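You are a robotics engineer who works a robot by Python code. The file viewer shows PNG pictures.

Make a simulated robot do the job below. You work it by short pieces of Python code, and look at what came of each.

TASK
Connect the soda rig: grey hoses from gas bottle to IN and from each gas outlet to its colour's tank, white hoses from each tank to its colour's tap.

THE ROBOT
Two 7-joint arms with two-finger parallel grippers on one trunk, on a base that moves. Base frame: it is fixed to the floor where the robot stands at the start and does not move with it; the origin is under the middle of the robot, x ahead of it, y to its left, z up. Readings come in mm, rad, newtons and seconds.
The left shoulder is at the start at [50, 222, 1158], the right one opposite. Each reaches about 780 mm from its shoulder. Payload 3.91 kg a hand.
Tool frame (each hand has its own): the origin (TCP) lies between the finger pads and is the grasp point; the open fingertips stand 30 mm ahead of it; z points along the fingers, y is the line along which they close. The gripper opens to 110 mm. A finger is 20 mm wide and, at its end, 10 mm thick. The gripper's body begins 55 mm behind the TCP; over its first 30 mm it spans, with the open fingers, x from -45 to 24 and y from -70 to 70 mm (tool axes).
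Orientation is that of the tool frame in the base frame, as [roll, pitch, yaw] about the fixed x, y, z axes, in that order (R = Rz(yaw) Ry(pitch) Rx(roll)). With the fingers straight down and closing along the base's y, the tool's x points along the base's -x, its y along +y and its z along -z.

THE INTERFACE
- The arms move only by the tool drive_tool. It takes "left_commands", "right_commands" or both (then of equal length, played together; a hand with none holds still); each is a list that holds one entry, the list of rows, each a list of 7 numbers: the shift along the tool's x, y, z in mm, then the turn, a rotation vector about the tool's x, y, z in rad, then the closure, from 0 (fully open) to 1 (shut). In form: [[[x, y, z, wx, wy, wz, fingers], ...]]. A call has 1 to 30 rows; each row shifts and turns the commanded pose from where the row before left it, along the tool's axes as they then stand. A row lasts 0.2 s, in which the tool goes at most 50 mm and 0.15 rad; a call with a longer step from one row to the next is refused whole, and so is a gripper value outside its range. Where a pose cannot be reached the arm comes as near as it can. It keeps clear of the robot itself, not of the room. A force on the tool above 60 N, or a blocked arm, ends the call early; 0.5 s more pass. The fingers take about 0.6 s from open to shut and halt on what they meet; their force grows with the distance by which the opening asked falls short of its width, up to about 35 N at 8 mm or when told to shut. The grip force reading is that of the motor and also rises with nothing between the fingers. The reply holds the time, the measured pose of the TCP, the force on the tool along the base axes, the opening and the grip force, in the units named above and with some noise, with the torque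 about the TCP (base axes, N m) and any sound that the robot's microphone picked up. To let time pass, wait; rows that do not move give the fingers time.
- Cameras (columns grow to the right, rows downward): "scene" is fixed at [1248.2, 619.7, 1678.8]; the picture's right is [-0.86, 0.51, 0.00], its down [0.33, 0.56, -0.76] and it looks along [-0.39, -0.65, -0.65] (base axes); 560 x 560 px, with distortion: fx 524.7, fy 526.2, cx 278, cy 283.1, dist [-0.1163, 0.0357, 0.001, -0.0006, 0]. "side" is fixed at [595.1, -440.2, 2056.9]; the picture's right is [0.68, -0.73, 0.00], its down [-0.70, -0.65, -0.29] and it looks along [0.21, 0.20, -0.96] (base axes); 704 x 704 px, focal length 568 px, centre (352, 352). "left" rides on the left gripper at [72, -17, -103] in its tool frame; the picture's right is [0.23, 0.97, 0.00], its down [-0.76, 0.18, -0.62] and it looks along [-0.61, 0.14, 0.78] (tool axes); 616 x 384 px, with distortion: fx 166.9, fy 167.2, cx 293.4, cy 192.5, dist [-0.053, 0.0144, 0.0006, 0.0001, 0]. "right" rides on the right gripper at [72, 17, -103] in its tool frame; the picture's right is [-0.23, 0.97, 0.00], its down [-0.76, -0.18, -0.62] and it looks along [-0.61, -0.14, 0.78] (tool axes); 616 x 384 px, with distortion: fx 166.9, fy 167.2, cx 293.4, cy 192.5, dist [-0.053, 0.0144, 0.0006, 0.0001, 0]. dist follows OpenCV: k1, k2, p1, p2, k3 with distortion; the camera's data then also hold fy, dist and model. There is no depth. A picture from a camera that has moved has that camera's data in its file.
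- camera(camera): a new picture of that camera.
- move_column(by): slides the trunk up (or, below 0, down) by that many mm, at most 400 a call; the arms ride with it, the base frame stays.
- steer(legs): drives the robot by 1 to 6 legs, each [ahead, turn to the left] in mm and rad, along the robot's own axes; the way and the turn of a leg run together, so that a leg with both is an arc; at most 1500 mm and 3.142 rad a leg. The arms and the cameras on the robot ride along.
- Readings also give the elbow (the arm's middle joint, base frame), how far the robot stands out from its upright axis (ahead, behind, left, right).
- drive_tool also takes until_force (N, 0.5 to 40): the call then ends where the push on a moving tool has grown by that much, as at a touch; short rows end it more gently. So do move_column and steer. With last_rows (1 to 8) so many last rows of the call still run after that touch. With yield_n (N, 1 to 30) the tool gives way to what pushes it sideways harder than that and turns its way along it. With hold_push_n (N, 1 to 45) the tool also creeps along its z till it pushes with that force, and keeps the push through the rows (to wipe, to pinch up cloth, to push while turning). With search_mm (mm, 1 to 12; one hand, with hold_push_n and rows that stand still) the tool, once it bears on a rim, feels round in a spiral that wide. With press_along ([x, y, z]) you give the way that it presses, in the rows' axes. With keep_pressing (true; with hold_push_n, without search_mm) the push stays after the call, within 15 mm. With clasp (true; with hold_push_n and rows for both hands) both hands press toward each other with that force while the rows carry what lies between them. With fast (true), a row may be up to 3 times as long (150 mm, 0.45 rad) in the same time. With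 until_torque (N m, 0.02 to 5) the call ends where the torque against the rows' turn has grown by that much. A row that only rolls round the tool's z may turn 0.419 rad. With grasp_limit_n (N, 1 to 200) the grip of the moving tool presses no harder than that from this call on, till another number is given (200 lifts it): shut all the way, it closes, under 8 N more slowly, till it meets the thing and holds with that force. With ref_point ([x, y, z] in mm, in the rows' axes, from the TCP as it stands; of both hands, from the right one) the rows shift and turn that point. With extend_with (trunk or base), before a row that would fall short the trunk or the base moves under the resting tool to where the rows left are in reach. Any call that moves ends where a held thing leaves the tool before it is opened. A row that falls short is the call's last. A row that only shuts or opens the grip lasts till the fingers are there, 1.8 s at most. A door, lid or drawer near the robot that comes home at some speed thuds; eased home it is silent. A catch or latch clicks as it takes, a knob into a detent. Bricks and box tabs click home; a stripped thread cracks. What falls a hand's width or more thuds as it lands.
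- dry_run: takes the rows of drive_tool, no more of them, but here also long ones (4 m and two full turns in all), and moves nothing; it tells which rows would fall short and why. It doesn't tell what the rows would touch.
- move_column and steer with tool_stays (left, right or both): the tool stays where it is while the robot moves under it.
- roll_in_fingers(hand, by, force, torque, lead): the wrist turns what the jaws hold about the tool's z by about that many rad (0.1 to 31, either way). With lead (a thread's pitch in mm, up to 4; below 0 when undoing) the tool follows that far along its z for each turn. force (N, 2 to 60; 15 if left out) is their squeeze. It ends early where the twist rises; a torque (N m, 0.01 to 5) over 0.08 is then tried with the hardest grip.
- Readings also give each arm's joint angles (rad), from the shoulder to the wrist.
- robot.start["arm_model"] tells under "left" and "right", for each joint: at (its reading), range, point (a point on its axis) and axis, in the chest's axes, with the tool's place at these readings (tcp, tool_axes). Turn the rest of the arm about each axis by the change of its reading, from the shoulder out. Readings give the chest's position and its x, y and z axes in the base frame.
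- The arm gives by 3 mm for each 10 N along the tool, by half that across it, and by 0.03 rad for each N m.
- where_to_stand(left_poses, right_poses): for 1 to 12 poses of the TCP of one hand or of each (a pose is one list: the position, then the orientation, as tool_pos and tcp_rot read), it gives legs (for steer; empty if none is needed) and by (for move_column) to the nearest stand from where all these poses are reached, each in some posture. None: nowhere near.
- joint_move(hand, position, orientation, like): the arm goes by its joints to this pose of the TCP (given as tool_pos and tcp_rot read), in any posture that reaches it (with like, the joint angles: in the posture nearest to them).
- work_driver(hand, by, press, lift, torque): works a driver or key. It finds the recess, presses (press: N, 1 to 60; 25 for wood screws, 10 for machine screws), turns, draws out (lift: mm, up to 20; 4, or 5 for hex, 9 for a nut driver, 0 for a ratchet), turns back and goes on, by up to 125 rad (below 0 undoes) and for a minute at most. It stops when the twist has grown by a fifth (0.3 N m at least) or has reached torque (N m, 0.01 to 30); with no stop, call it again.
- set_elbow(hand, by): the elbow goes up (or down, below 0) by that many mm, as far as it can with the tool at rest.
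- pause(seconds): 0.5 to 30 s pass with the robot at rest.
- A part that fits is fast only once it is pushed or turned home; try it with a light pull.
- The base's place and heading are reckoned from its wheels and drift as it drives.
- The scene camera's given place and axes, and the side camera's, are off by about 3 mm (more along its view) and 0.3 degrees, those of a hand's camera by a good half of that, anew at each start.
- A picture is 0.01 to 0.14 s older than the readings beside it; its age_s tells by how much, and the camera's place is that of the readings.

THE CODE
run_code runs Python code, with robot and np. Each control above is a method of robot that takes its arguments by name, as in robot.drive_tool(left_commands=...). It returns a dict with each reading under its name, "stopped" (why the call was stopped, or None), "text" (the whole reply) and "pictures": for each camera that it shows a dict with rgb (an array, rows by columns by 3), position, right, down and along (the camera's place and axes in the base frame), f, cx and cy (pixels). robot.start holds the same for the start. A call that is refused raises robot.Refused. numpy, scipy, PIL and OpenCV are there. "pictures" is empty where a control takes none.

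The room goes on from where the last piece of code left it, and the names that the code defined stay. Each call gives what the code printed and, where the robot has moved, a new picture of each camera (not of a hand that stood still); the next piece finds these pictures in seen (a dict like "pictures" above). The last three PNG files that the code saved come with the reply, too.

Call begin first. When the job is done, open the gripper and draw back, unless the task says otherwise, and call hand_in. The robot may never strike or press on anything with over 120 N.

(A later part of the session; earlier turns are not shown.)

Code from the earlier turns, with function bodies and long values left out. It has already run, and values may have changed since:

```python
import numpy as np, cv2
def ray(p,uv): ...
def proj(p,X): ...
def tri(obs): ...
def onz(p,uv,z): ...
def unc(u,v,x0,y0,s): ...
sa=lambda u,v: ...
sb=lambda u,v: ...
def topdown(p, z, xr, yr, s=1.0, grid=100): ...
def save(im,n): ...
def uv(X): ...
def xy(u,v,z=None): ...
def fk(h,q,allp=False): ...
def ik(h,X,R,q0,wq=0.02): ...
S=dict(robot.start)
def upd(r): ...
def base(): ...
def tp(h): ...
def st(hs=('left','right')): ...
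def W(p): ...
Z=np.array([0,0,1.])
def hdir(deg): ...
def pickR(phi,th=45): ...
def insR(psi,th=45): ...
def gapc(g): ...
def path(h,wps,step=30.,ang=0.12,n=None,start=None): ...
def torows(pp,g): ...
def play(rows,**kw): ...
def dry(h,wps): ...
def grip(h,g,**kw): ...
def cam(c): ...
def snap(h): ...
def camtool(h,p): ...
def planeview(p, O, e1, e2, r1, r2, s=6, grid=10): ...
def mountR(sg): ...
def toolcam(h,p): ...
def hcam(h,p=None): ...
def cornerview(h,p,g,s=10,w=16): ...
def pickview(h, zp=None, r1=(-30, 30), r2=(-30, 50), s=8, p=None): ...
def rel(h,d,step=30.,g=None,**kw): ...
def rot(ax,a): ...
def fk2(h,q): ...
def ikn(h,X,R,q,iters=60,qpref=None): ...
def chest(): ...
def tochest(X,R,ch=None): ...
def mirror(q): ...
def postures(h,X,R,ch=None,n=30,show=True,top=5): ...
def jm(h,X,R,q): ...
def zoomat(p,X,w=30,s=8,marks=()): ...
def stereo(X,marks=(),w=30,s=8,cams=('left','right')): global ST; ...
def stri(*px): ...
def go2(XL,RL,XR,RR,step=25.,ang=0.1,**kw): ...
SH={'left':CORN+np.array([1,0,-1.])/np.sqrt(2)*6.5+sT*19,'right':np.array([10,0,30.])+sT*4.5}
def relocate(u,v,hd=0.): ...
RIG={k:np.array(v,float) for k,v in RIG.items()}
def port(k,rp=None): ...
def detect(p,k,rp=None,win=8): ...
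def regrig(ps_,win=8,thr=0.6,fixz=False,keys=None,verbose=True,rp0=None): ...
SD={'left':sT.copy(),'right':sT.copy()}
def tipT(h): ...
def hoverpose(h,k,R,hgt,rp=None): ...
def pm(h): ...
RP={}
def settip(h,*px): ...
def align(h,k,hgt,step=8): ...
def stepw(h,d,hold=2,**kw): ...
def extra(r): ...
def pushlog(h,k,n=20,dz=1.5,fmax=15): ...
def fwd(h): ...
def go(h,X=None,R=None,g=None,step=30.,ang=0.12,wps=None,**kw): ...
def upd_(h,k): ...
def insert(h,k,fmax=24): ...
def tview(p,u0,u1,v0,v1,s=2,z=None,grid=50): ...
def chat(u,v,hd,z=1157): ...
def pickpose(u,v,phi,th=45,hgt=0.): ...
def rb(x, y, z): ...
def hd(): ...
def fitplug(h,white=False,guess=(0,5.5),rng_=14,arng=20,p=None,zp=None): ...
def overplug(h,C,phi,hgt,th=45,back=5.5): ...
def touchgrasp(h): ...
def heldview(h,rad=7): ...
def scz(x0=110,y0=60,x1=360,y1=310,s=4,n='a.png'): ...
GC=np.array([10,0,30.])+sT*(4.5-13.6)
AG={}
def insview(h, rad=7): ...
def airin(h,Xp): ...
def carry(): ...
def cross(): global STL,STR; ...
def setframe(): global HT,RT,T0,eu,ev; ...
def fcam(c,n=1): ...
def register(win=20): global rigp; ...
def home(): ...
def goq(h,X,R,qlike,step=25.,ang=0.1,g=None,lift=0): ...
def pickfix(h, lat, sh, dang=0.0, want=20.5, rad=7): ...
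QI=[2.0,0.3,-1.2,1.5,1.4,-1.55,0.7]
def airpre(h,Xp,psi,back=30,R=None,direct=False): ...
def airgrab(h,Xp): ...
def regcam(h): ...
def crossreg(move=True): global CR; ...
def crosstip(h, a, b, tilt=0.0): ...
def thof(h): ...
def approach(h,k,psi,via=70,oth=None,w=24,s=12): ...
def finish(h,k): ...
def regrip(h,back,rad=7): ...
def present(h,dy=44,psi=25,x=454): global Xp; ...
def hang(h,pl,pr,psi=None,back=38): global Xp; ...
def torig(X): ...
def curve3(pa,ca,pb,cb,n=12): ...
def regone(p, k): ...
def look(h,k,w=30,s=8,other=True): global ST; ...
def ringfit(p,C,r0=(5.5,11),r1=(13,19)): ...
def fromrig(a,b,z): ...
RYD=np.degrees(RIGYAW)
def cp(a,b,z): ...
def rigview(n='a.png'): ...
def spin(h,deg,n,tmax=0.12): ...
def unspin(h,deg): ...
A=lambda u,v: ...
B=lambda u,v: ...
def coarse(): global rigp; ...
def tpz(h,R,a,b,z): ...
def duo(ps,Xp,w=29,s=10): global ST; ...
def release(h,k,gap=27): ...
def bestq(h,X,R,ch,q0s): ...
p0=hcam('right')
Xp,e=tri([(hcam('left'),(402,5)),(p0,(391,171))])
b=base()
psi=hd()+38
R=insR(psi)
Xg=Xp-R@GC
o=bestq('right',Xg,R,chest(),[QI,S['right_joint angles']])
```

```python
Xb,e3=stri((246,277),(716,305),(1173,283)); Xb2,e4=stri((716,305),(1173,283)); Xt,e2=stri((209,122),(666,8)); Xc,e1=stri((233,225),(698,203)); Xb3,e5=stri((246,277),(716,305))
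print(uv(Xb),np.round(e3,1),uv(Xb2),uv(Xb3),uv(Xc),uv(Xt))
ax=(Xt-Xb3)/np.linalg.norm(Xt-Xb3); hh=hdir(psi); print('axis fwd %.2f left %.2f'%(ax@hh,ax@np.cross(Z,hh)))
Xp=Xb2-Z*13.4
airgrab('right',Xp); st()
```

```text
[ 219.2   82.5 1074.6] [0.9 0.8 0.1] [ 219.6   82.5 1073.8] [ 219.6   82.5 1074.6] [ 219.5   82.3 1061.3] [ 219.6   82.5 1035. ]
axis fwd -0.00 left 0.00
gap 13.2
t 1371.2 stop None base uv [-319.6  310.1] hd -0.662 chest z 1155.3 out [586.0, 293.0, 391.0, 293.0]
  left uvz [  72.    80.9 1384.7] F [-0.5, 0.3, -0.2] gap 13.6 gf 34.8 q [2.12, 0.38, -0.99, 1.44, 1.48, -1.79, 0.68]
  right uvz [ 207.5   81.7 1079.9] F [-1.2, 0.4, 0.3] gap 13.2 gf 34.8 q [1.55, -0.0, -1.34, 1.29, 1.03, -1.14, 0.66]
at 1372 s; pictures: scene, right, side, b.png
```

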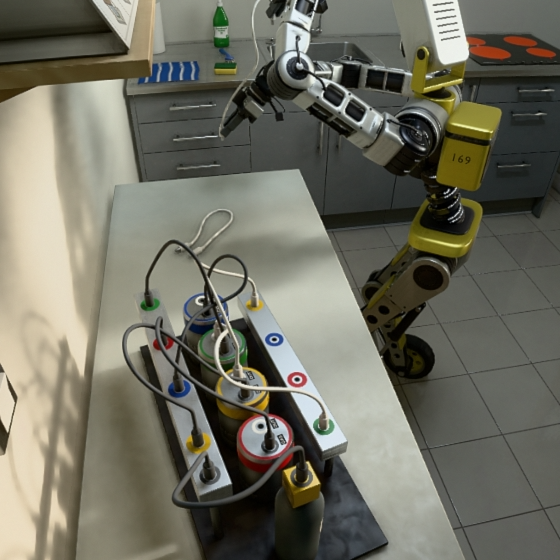

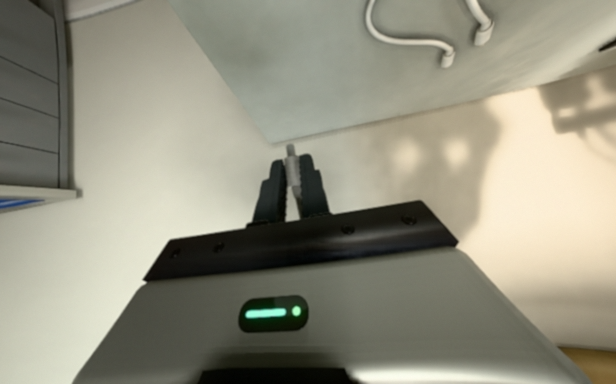

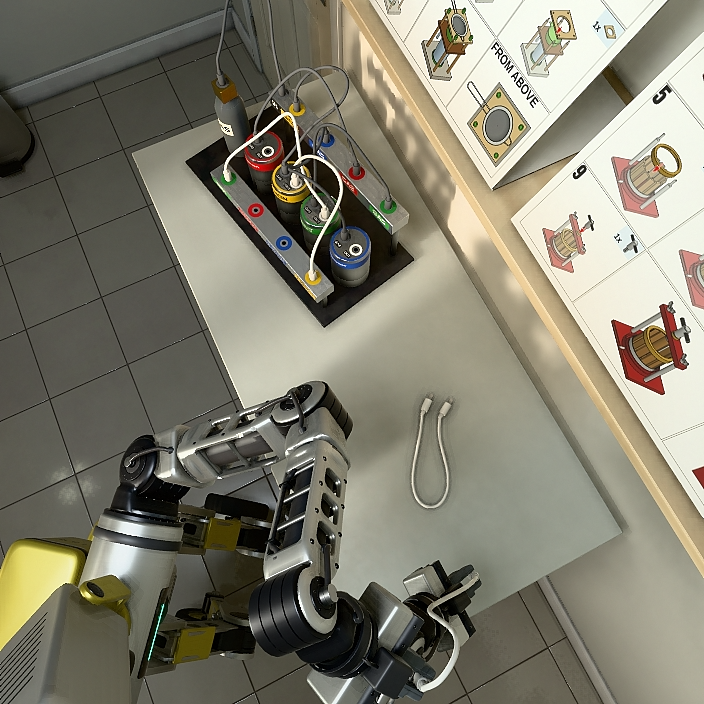

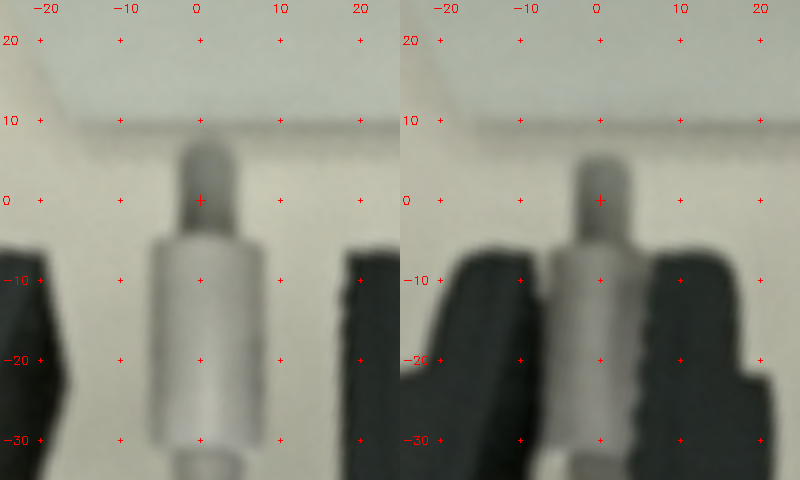

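```python
grip('right',gapc(40))
R=insR(psi,33); AG['right']=R; Xg=Xp-R@GC
rel('right',-hdir(psi)*45,step=5)
go('right',Xg-hdir(psi)*45,R,step=8); upd(robot.pause(seconds=12))
p1=hcam('right')
save(duo([p1,hcam('left')],Xp,w=30,s=9),'a.png'); st()
```

```text
t 1391.5 stop None base uv [-319.6  310.1] hd -0.662 chest z 1156.1 out [556.0, 293.0, 392.0, 316.0]
  left uvz [  72.    80.9 1384.7] F [-1.6, 0.1, 0.3] gap 13.5 gf 35.6 q [2.11, 0.38, -0.99, 1.45, 1.48, -1.79, 0.68]
  right uvz [ 157.1   82.8 1076. ] F [-0.1, -0.6, -0.5] gap 40.2 gf 0.0 q [1.46, 0.2, -1.38, 1.71, 0.72, -1.09, 0.95]
at 1392 s; pictures: scene, right, side, a.png
```

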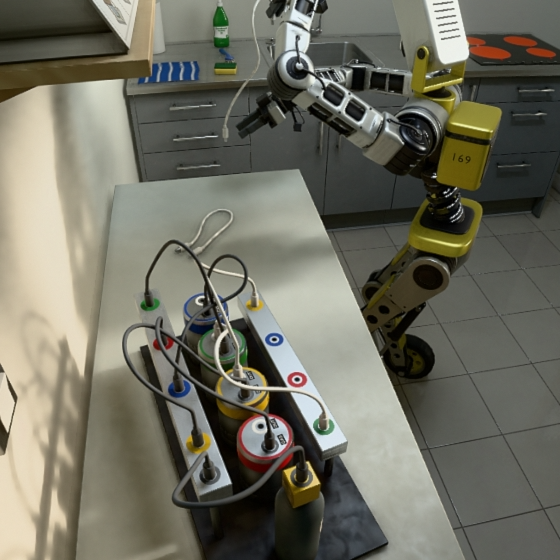

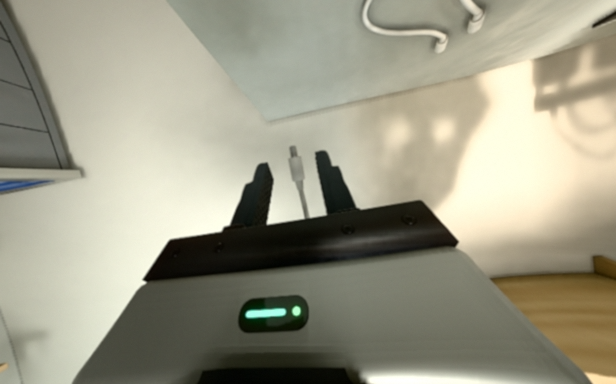

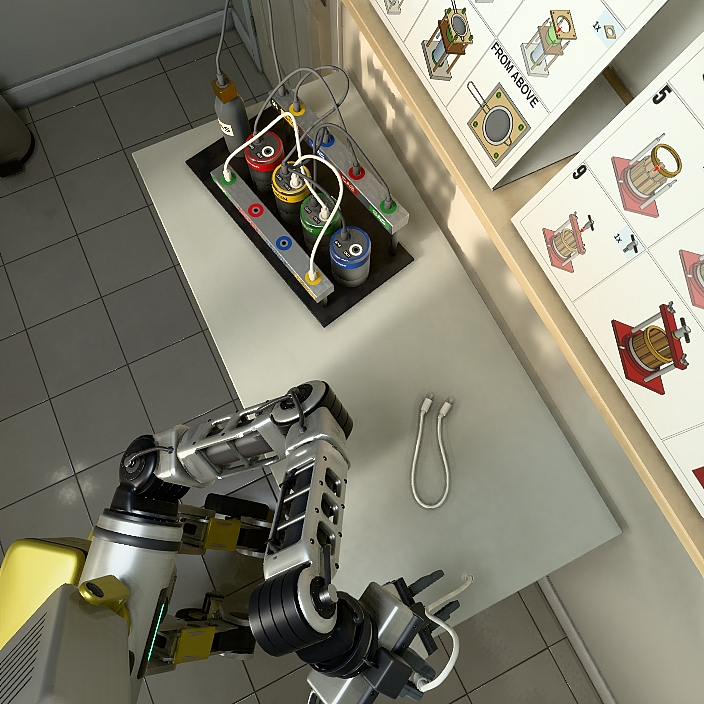

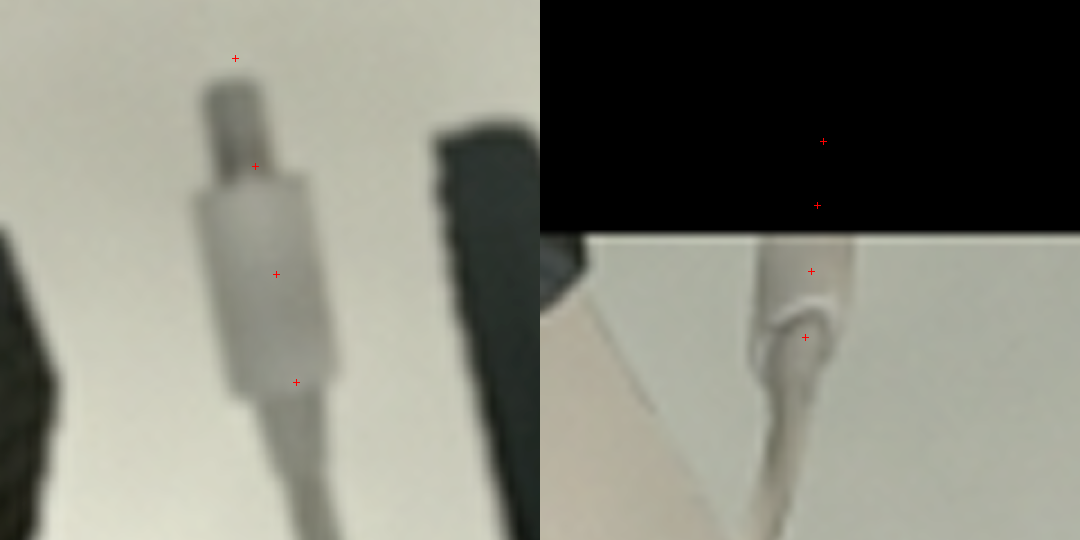

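```python
Xb,e=stri((287,390),(796,340)); print(uv(Xb),np.round(e,1))
Xp=Xb-Z*13.4; go('right',Xp-R@GC,R,step=6); upd(robot.pause(seconds=1.5))
save(duo([hcam('right'),hcam('left')],Xp,w=34,s=8),'a.png'); st()
```

```text
[ 218.5   81.4 1074.7] [0.2 0.2]
t 1399.3 stop None base uv [-319.6  310.1] hd -0.662 chest z 1164.8 out [591.0, 293.0, 395.0, 293.0]
  left uvz [  72.    80.9 1384.7] F [0.0, 0.3, -1.0] gap 13.5 gf 35.1 q [2.09, 0.4, -0.99, 1.48, 1.48, -1.78, 0.7]
  right uvz [ 199.8   81.2 1076.6] F [1.1, -0.2, 0.3] gap 40.2 gf 0.1 q [1.46, 0.1, -1.39, 1.49, 0.74, -1.0, 0.87]
at 1400 s; pictures: scene, right, side, a.png
```

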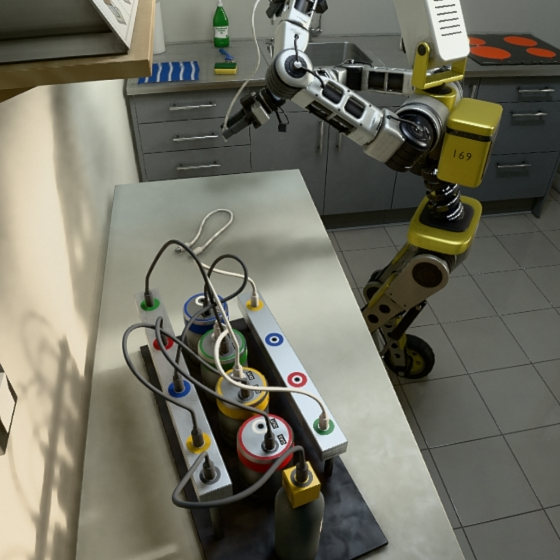

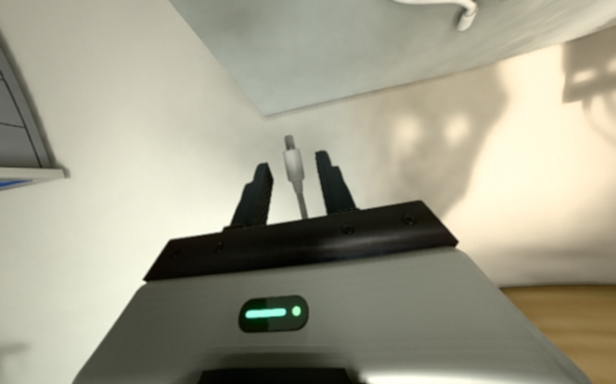

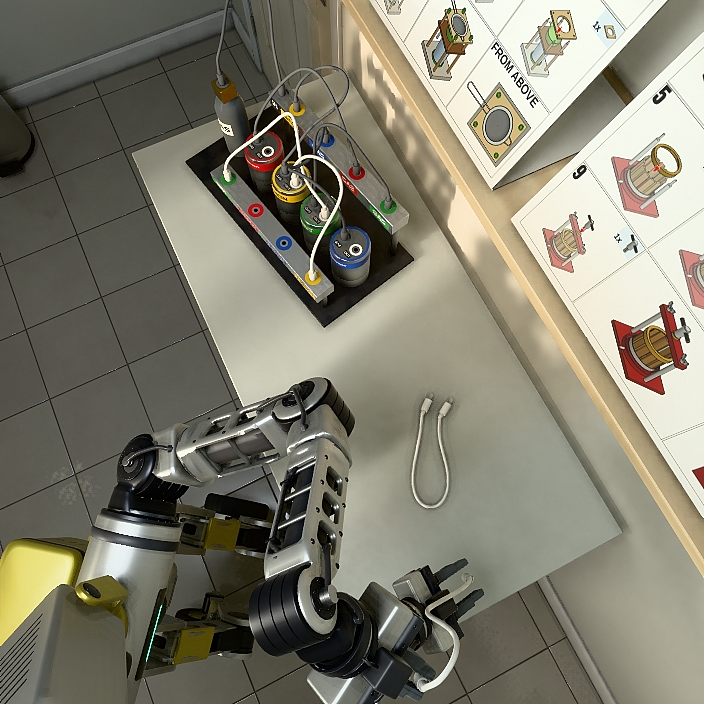

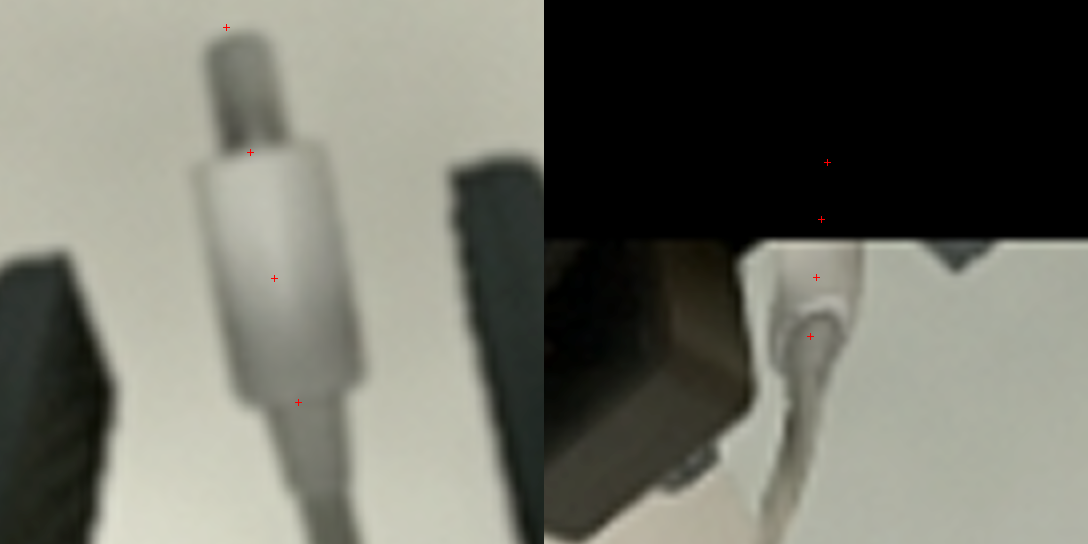

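```python
grip('right',1.0); X,R=tp('right'); SD['right']=R.T@(-Z); SH['right']=GC+SD['right']*13.6
print('gap',S['right_finger_gap'],'th',thof('right'),thof('left'))
save(duo([hcam('right'),hcam('left')],Xp,w=34,s=8),'b.png')
go2(rb(450,70,1370),insR(hd()-25),rb(500,-60,1130),insR(hd()+33,thof('right')),step=12)
go2(rb(450,80,1270),insR(hd()-30),rb(450,-80,1270),insR(hd()+30,thof('right')),step=15)
relocate(-318,960)
go2(rb(430,70,1220),insR(hd()-38),rb(430,-70,1220),insR(hd()+38,thof('right')),step=15)
coarse(); register(10); crossreg(False); st()
```

```text
gap 13.3 th 32.876074697516636 45.0
coarse 5
rig moved in odometry by [ -7.  -26.1] -2.3 z 1015.7
base [-314.5  954.4] 1.5
t 1425.8 stop None base uv [-314.5  954.4] hd 0.027 chest z 1158.3 out [466.0, 293.0, 463.0, 494.0]
  left uvz [ 113.3 1036.5 1220.1] F [-0.7, 0.3, -0.9] gap 13.5 gf 35.2 q [1.7, 0.66, -0.98, 2.02, 1.44, -1.52, 0.7]
  right uvz [ 116.8  895.8 1221. ] F [0.3, -0.4, 0.3] gap 13.3 gf 34.8 q [1.68, 0.8, -1.04, 2.17, 1.32, -1.29, 0.76]
at 1426 s; pictures: scene, right, left, side, b.png, a.png
```

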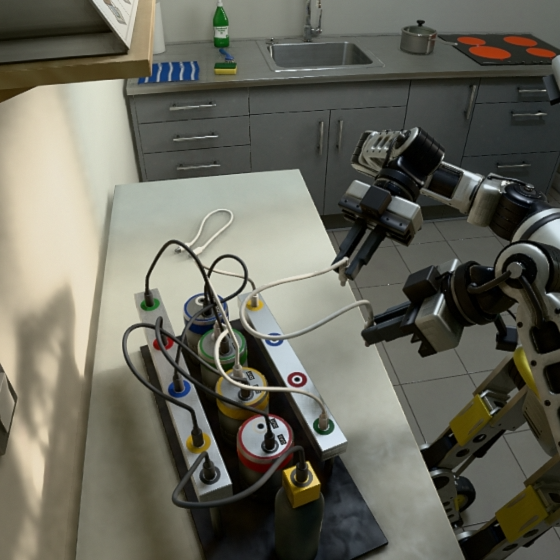

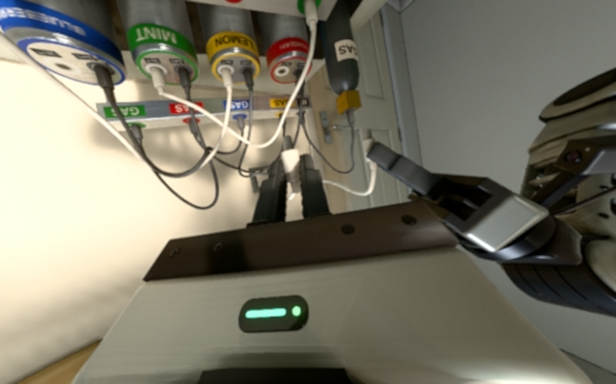

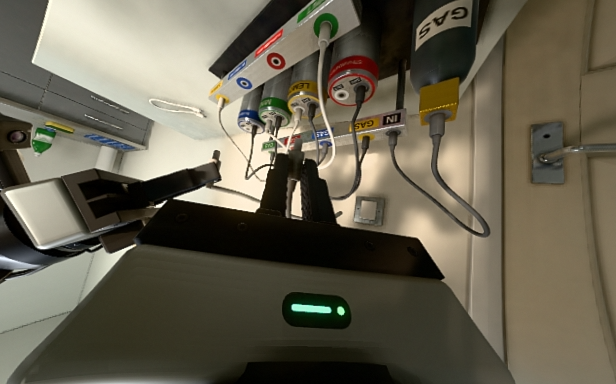

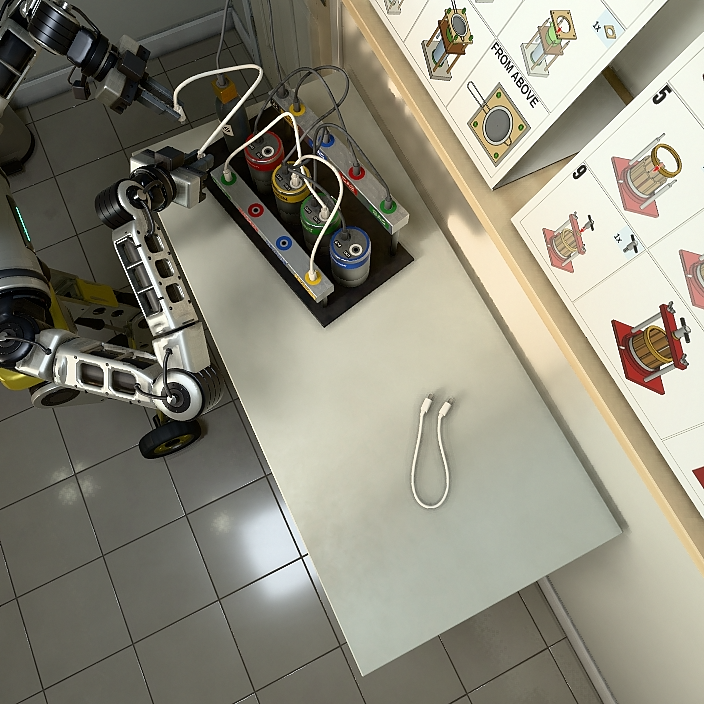

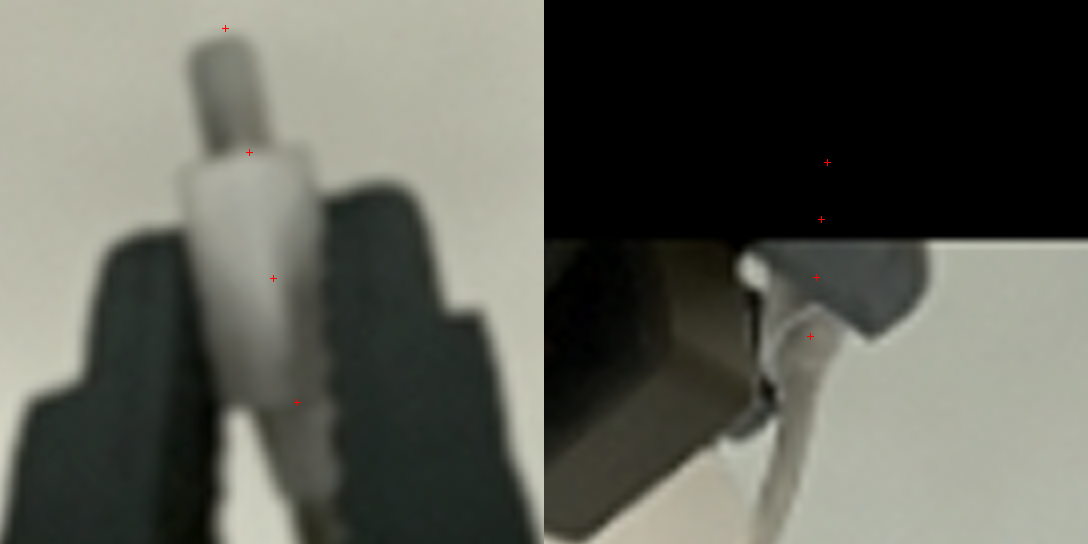

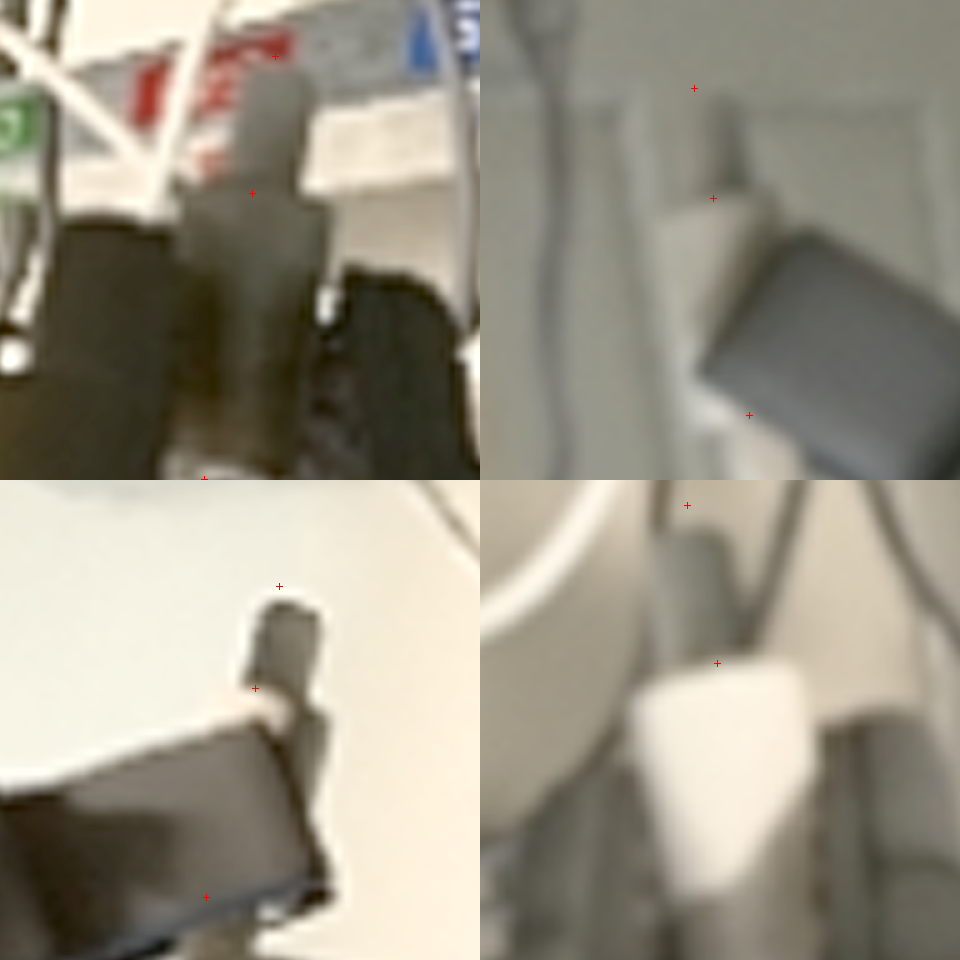

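```python
crosstip('left',(277,60),(697,93),0); crosstip('right',(293,599),(688,524),0)
ims=[]
for h in('left','right'):
    p=hcam(h); im=cv2.resize(p['rgb'][0:200,(190 if h=='left' else 10):(470 if h=='left' else 370)],None,fx=2.5,fy=2.5,interpolation=cv2.INTER_CUBIC)
    for k in RIG:
        q=(proj(p,port(k))-[190 if h=='left' else 10,0]+.5)*2.5-.5; cv2.drawMarker(im,(int(q[0]),int(q[1])),(255,0,255),cv2.MARKER_CROSS,7,1)
    ims.append(im)
save(np.hstack(ims),'a.png')
R=insR(RYD+20,45); X=hoverpose('left','Ro',R,5)
R2=insR(RYD+12,thof('right')); X2=hoverpose('right','tR',R2,5)
for v,hh in [(954,0),(880,0),(820,0),(820,10),(760,15)]:
    ch=chat(-315,v,hh)
    for h,XX,RR in (('left',X,R),('right',X2,R2)):
        o=bestq(h,XX,RR,ch,[QI,[1.7,0.3,-1.6,1.4,0.9,-1.4,1.4]])
        print(v,hh,h,None if o is None else (round(o[0],2),np.round(o[1],2).tolist()))
```

```text
left tip shift: along -0.6 lateral 0.2 depth 0.2 [0.1 0.1]
right tip shift: along -0.6 lateral -0.4 depth -2.0 [0. 0.]
954 0 left (np.float64(0.26), [1.71, 0.14, -1.61, 1.38, 0.94, -1.74, 1.74])
954 0 right (np.float64(0.38), [1.61, 0.69, -1.69, 2.13, 0.58, -1.05, 1.33])
880 0 left (np.float64(0.29), [1.71, 0.37, -1.61, 1.56, 0.93, -1.71, 1.7])
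880 0 right (np.float64(0.51), [1.62, 0.42, -1.69, 2.0, 0.58, -1.15, 1.43])
820 0 left (np.float64(0.35), [1.72, 0.55, -1.62, 1.66, 0.92, -1.66, 1.64])
820 0 right (np.float64(0.62), [1.53, 0.22, -1.6, 1.85, 0.55, -1.24, 1.39])
820 10 left (np.float64(0.43), [1.71, 0.29, -1.61, 1.46, 0.92, -1.58, 1.56])
820 10 right (np.float64(0.51), [1.63, 0.42, -1.71, 2.01, 0.57, -1.29, 1.54])
760 15 left (np.float64(0.54), [1.7, 0.31, -1.61, 1.41, 0.92, -1.47, 1.44])
760 15 right (np.float64(0.61), [1.64, 0.32, -1.72, 1.9, 0.58, -1.36, 1.6])
at 1426 s; pictures: a.png
```

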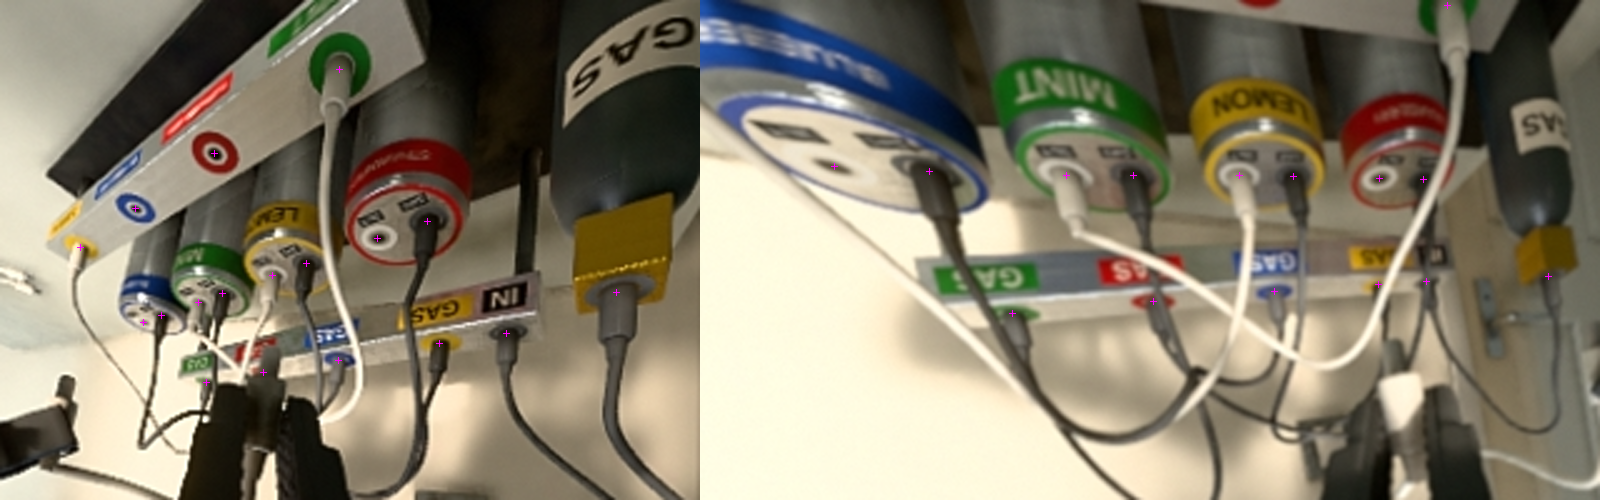

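```python
psi=RYD+17; R=insR(psi,thof('left'))
RR=insR(RYD+30,thof('right')); XR=tpz('right',RR,-150,-50,1200)
go2(tpz('left',R,-80,110,1190),R,XR,RR,step=12)
XR=tpz('right',RR,-150,-50,1170)
go2(tpz('left',R,-42,92,1075),R,XR,RR,step=10); st()
save(rigview(),'a.png'); scz(140,200,400,480,3,'b.png')
```

```text
t 1432.0 stop None base uv [-314.5  954.4] hd 0.027 chest z 1157.3 out [571.0, 293.0, 293.0, 552.0]
  left uvz [ 222.1  957.2 1121.2] F [0.4, -0.5, -0.3] gap 13.5 gf 34.9 q [2.0, -0.03, -1.8, 1.33, 1.29, -1.63, 1.8]
  right uvz [ 152.2  791.8 1214.8] F [0.7, -0.2, 0.7] gap 13.3 gf 35.2 q [1.52, 1.1, -0.92, 2.05, 1.58, -1.15, 0.28]
at 1432 s; pictures: scene, right, left, side, a.png, b.png
```

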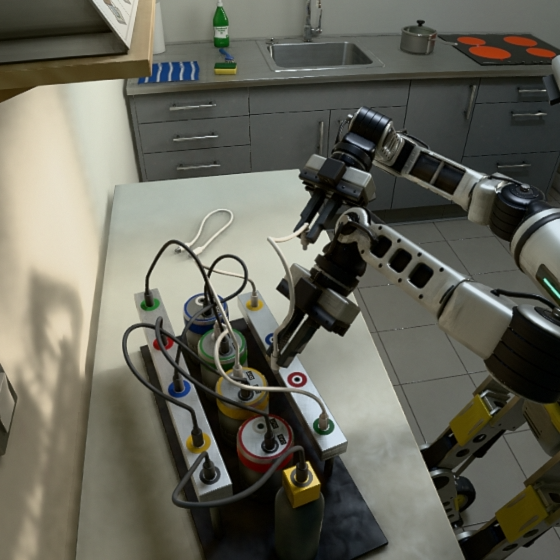

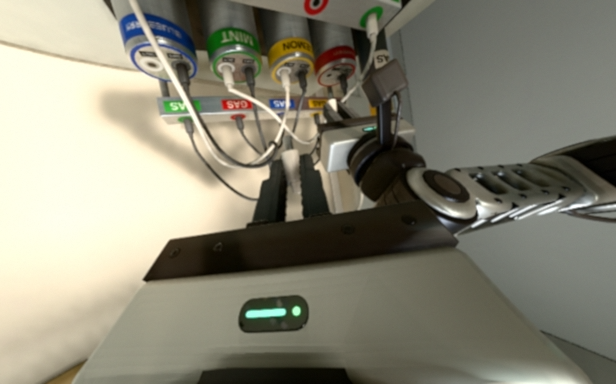

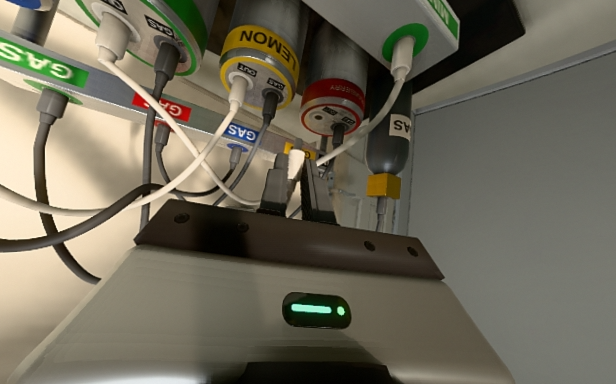

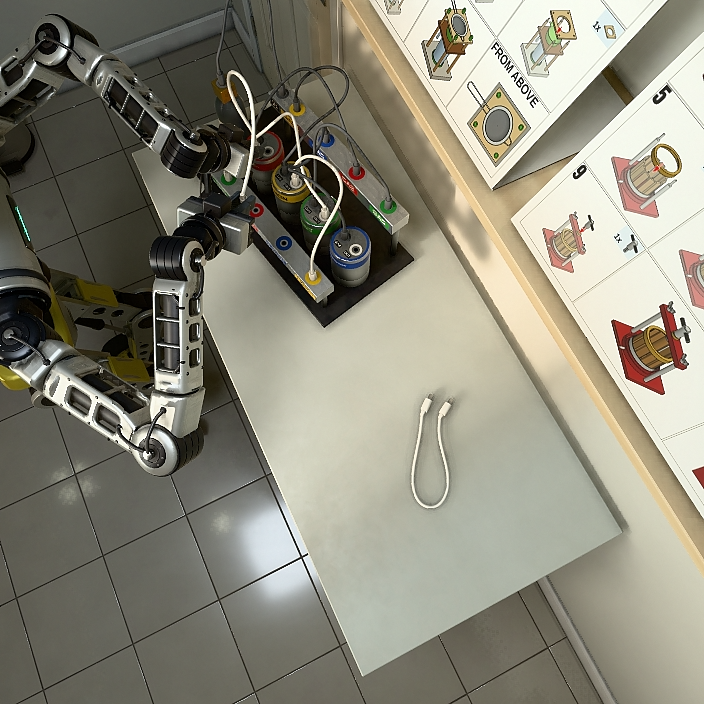

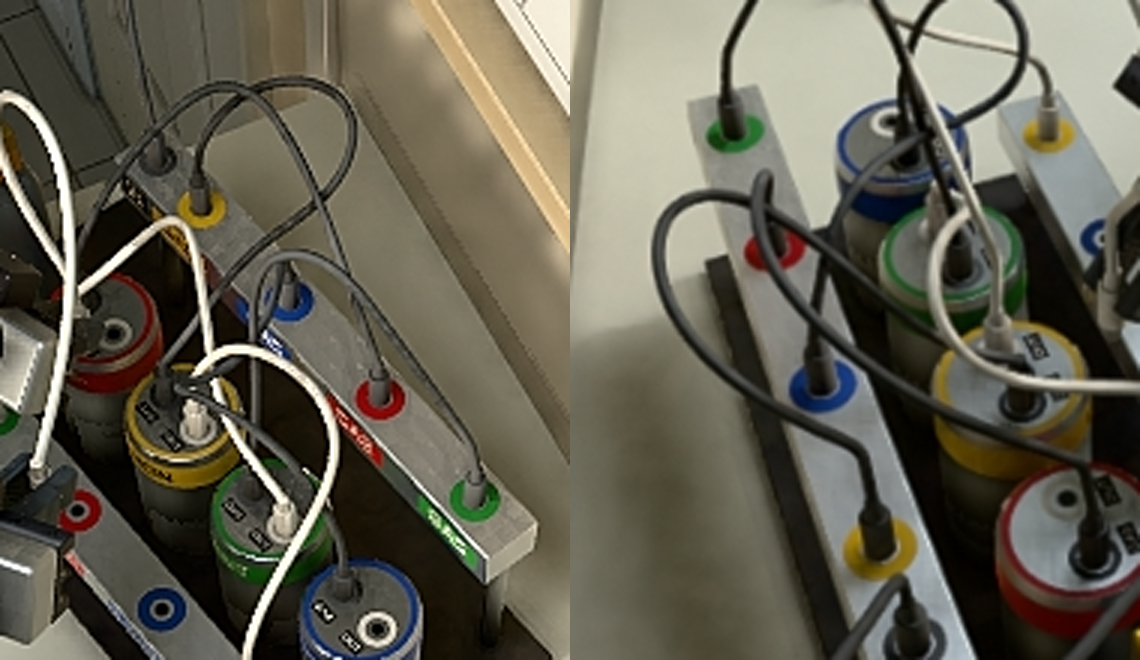

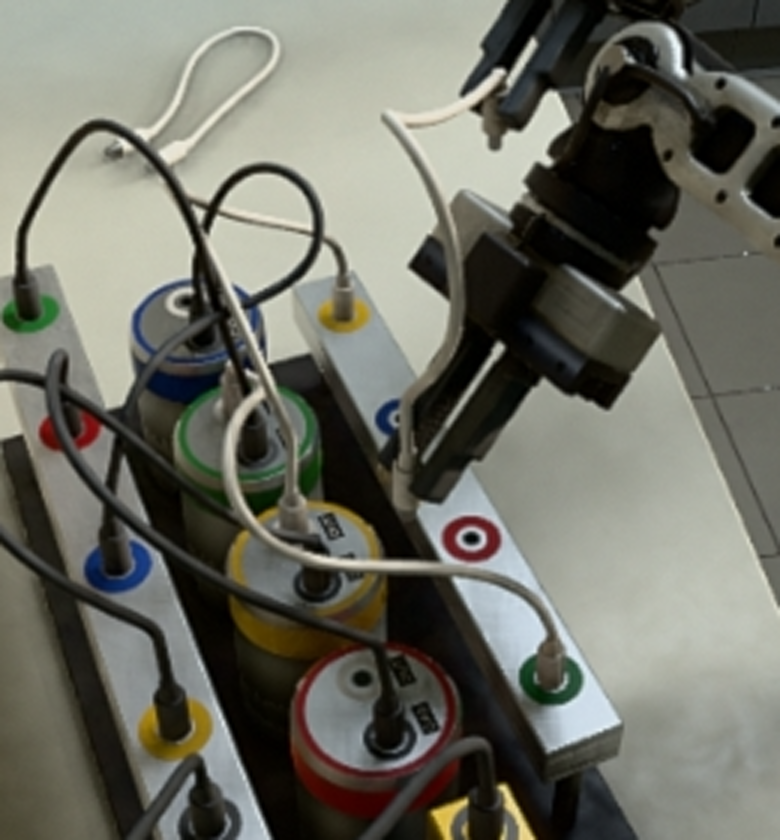

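```python
XR=tpz('right',RR,-135,-70,1140)
go2(tpz('left',R,-38,96,1040),R,XR,RR,step=8)
go('left',tpz('left',R,0,132,1035),R,step=5); print(S['left_ft_force'])
look('left','Ro',other=False); align('left','Ro',8,step=4)
save(look('left','Ro',w=24,s=12),'a.png'); st(); scz(160,250,400,500,3,'b.png')
```

```text
[-0.2, -0.5, 0.1]
tip-port fwd 0.5 left -2.0 up 20.1  rig [ 301.   888.2 1015.7] ['Ro']
tip-port fwd 2.2 left 0.5 up 6.7  rig [ 299.4  887.7 1015.7] ['Ro']
   other [ 301.1  887.3 1015.9] ['tR', 'Ro', 'Bo']
t 1437.3 stop None base uv [-314.5  954.4] hd 0.027 chest z 1159.6 out [604.0, 293.0, 294.0, 557.0]
  left uvz [ 253.5 1007.3 1069.9] F [-0.1, -1.5, -0.5] gap 13.5 gf 35.3 q [1.92, 0.09, -1.89, 1.38, 1.19, -1.51, 1.8]
  right uvz [ 171.2  777.4 1179.7] F [0.1, 0.6, 0.5] gap 13.3 gf 34.7 q [1.44, 1.14, -0.96, 2.02, 1.57, -1.06, 0.18]
at 1438 s; pictures: scene, right, left, side, a.png, b.png
```

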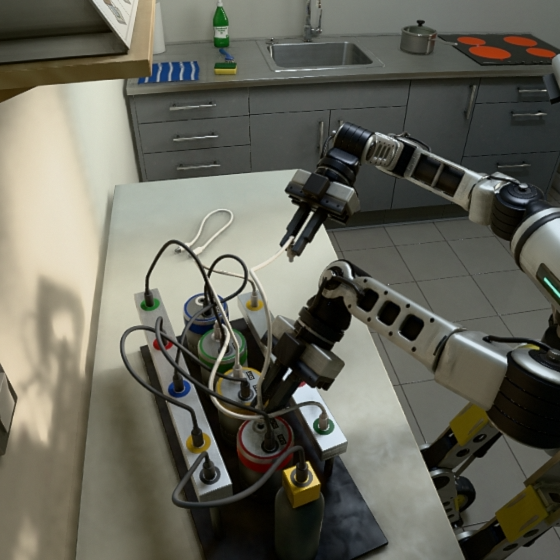

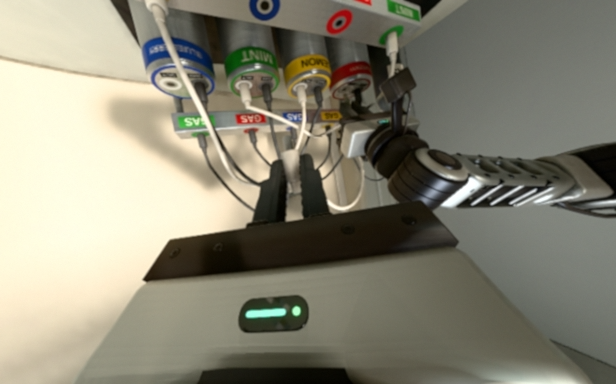

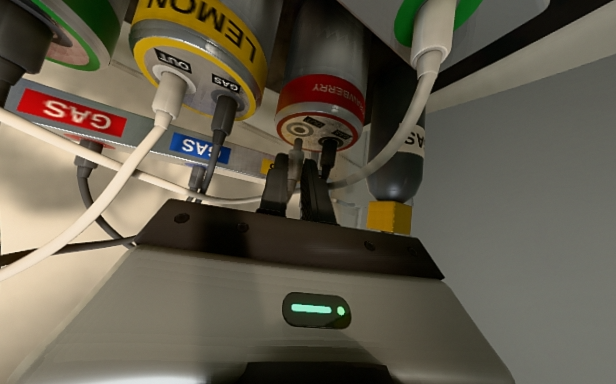

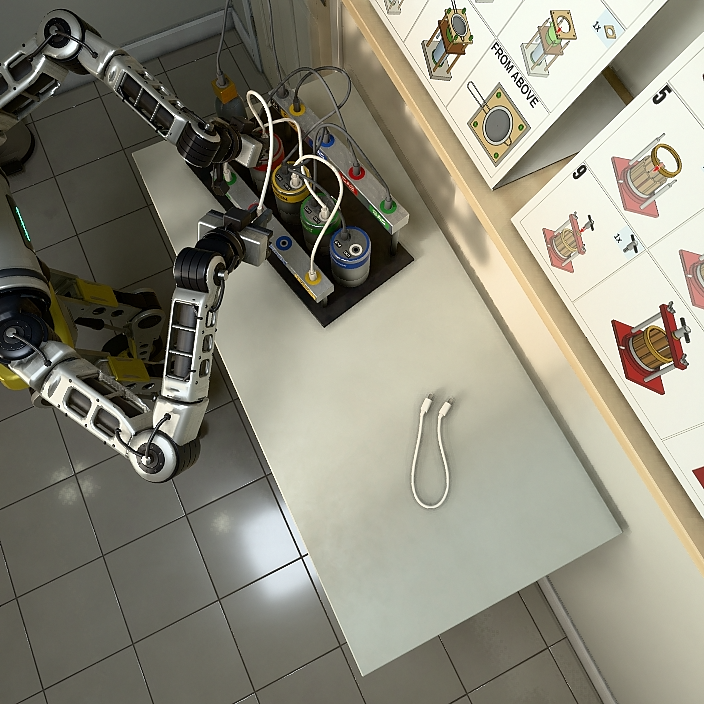

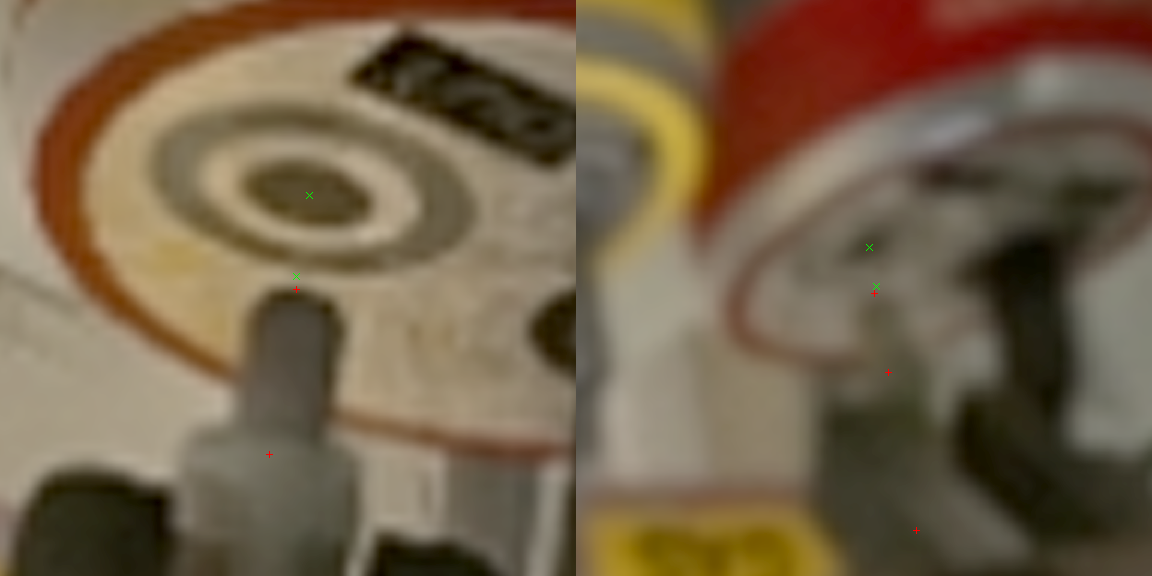

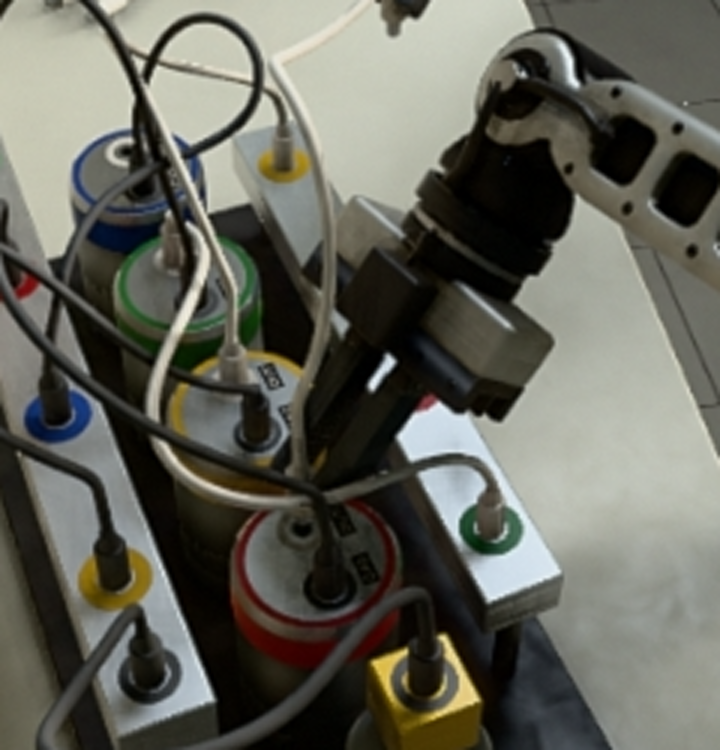

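```python
RP['left'][:3]+=fwd('left')*1.2-Z*0.5
align('left','Ro',3.5,step=3)
ok=insert('left','Ro'); print(ok)
p=hcam('left'); X,R_=tp('left'); tip=X+R_@tipT('left')
im,f=zoomat(p,tip,50,7,pm('left')); save((255*(im/255.)**0.7).astype(np.uint8),'a.png'); st()
```

```text
2:-0 1:-1 -1:1 -3:-1 -4:2 -3:3 -5:5 -7:4 -7:5 -9:6 -9:9 -10:10 -10:12 -10:14 -14:11['heard: snap'] -14:11 -14:14
pull -14:7 -14:4 -14:0 -14:-0 -14:-2 -14:-4 HOLDS
True
t 1456.3 stop None base uv [-314.5  954.4] hd 0.027 chest z 1156.0 out [603.0, 293.0, 293.0, 556.0]
  left uvz [ 253.1 1005.  1048.3] F [2.2, -1.0, -0.3] gap 13.5 gf 35.4 q [1.9, 0.08, -1.92, 1.39, 1.18, -1.49, 1.83]
  right uvz [ 171.1  777.5 1180.6] F [0.4, -0.4, -0.1] gap 13.3 gf 35.0 q [1.45, 1.14, -0.96, 2.02, 1.57, -1.06, 0.18]
at 1456 s; pictures: scene, left, side, a.png
```

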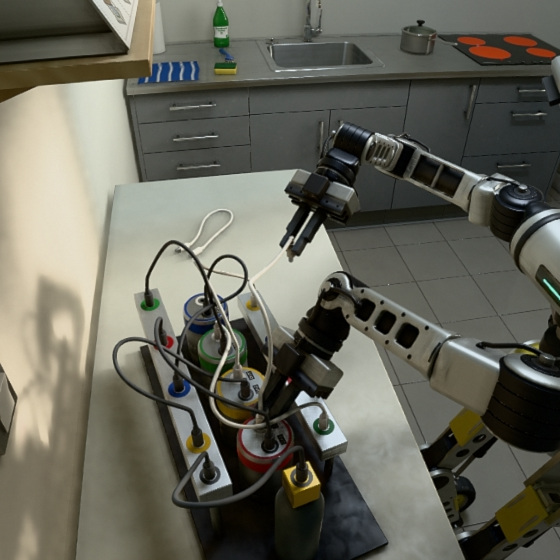

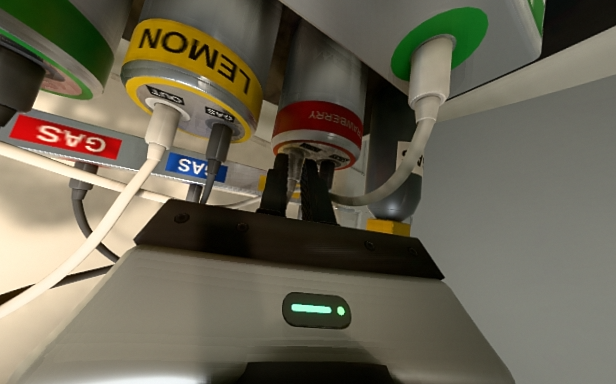

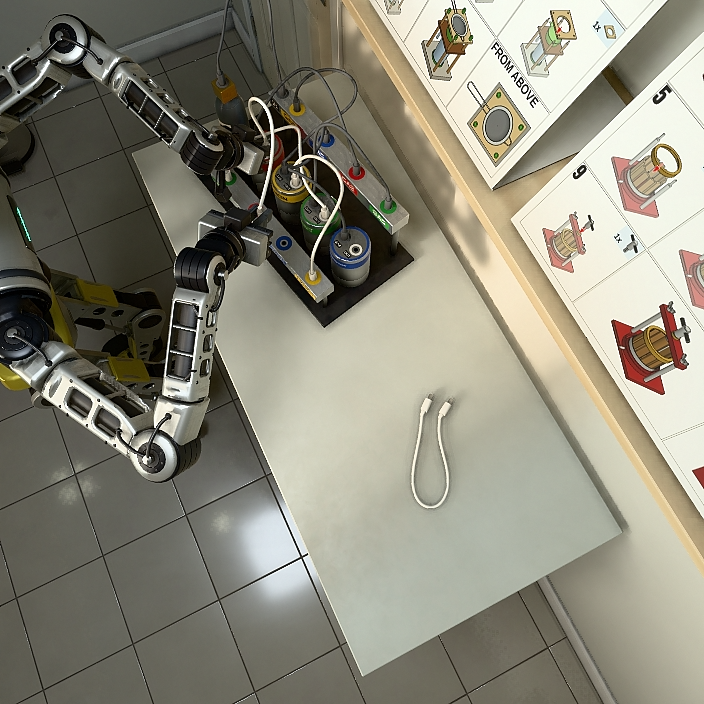

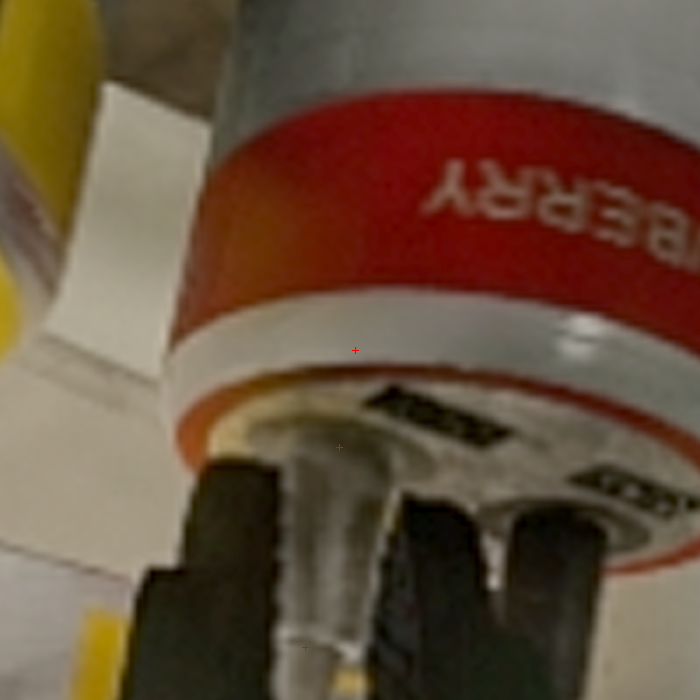

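```python
release('left','Ro',gap=23)
rel('left',-fwd('left')*35+Z*55,step=10); print(S['left_ft_force'])
go('left',wps=[(W([150,1000,1190]),insR(10)),(W([110,1090,1170]),insR(hd()-35))],step=12); st()
save(rigview(),'a.png'); scz(140,200,400,480,3,'b.png')
```

```text
F [1.2, -0.8, -0.4]
[0.2, -0.1, -0.4]
t 1464.1 stop None base uv [-314.5  954.4] hd 0.027 chest z 1159.9 out [516.0, 293.0, 518.0, 557.0]
  left uvz [ 110.2 1089.  1169.7] F [0.0, -0.5, 0.4] gap 23.5 gf 0.2 q [2.02, 0.98, -1.52, 2.17, 1.54, -1.14, 0.69]
  right uvz [ 170.7  777.6 1180.8] F [0.2, 0.3, -0.1] gap 13.3 gf 35.0 q [1.44, 1.14, -0.96, 2.02, 1.57, -1.06, 0.18]
at 1464 s; pictures: scene, left, side, a.png, b.png
```

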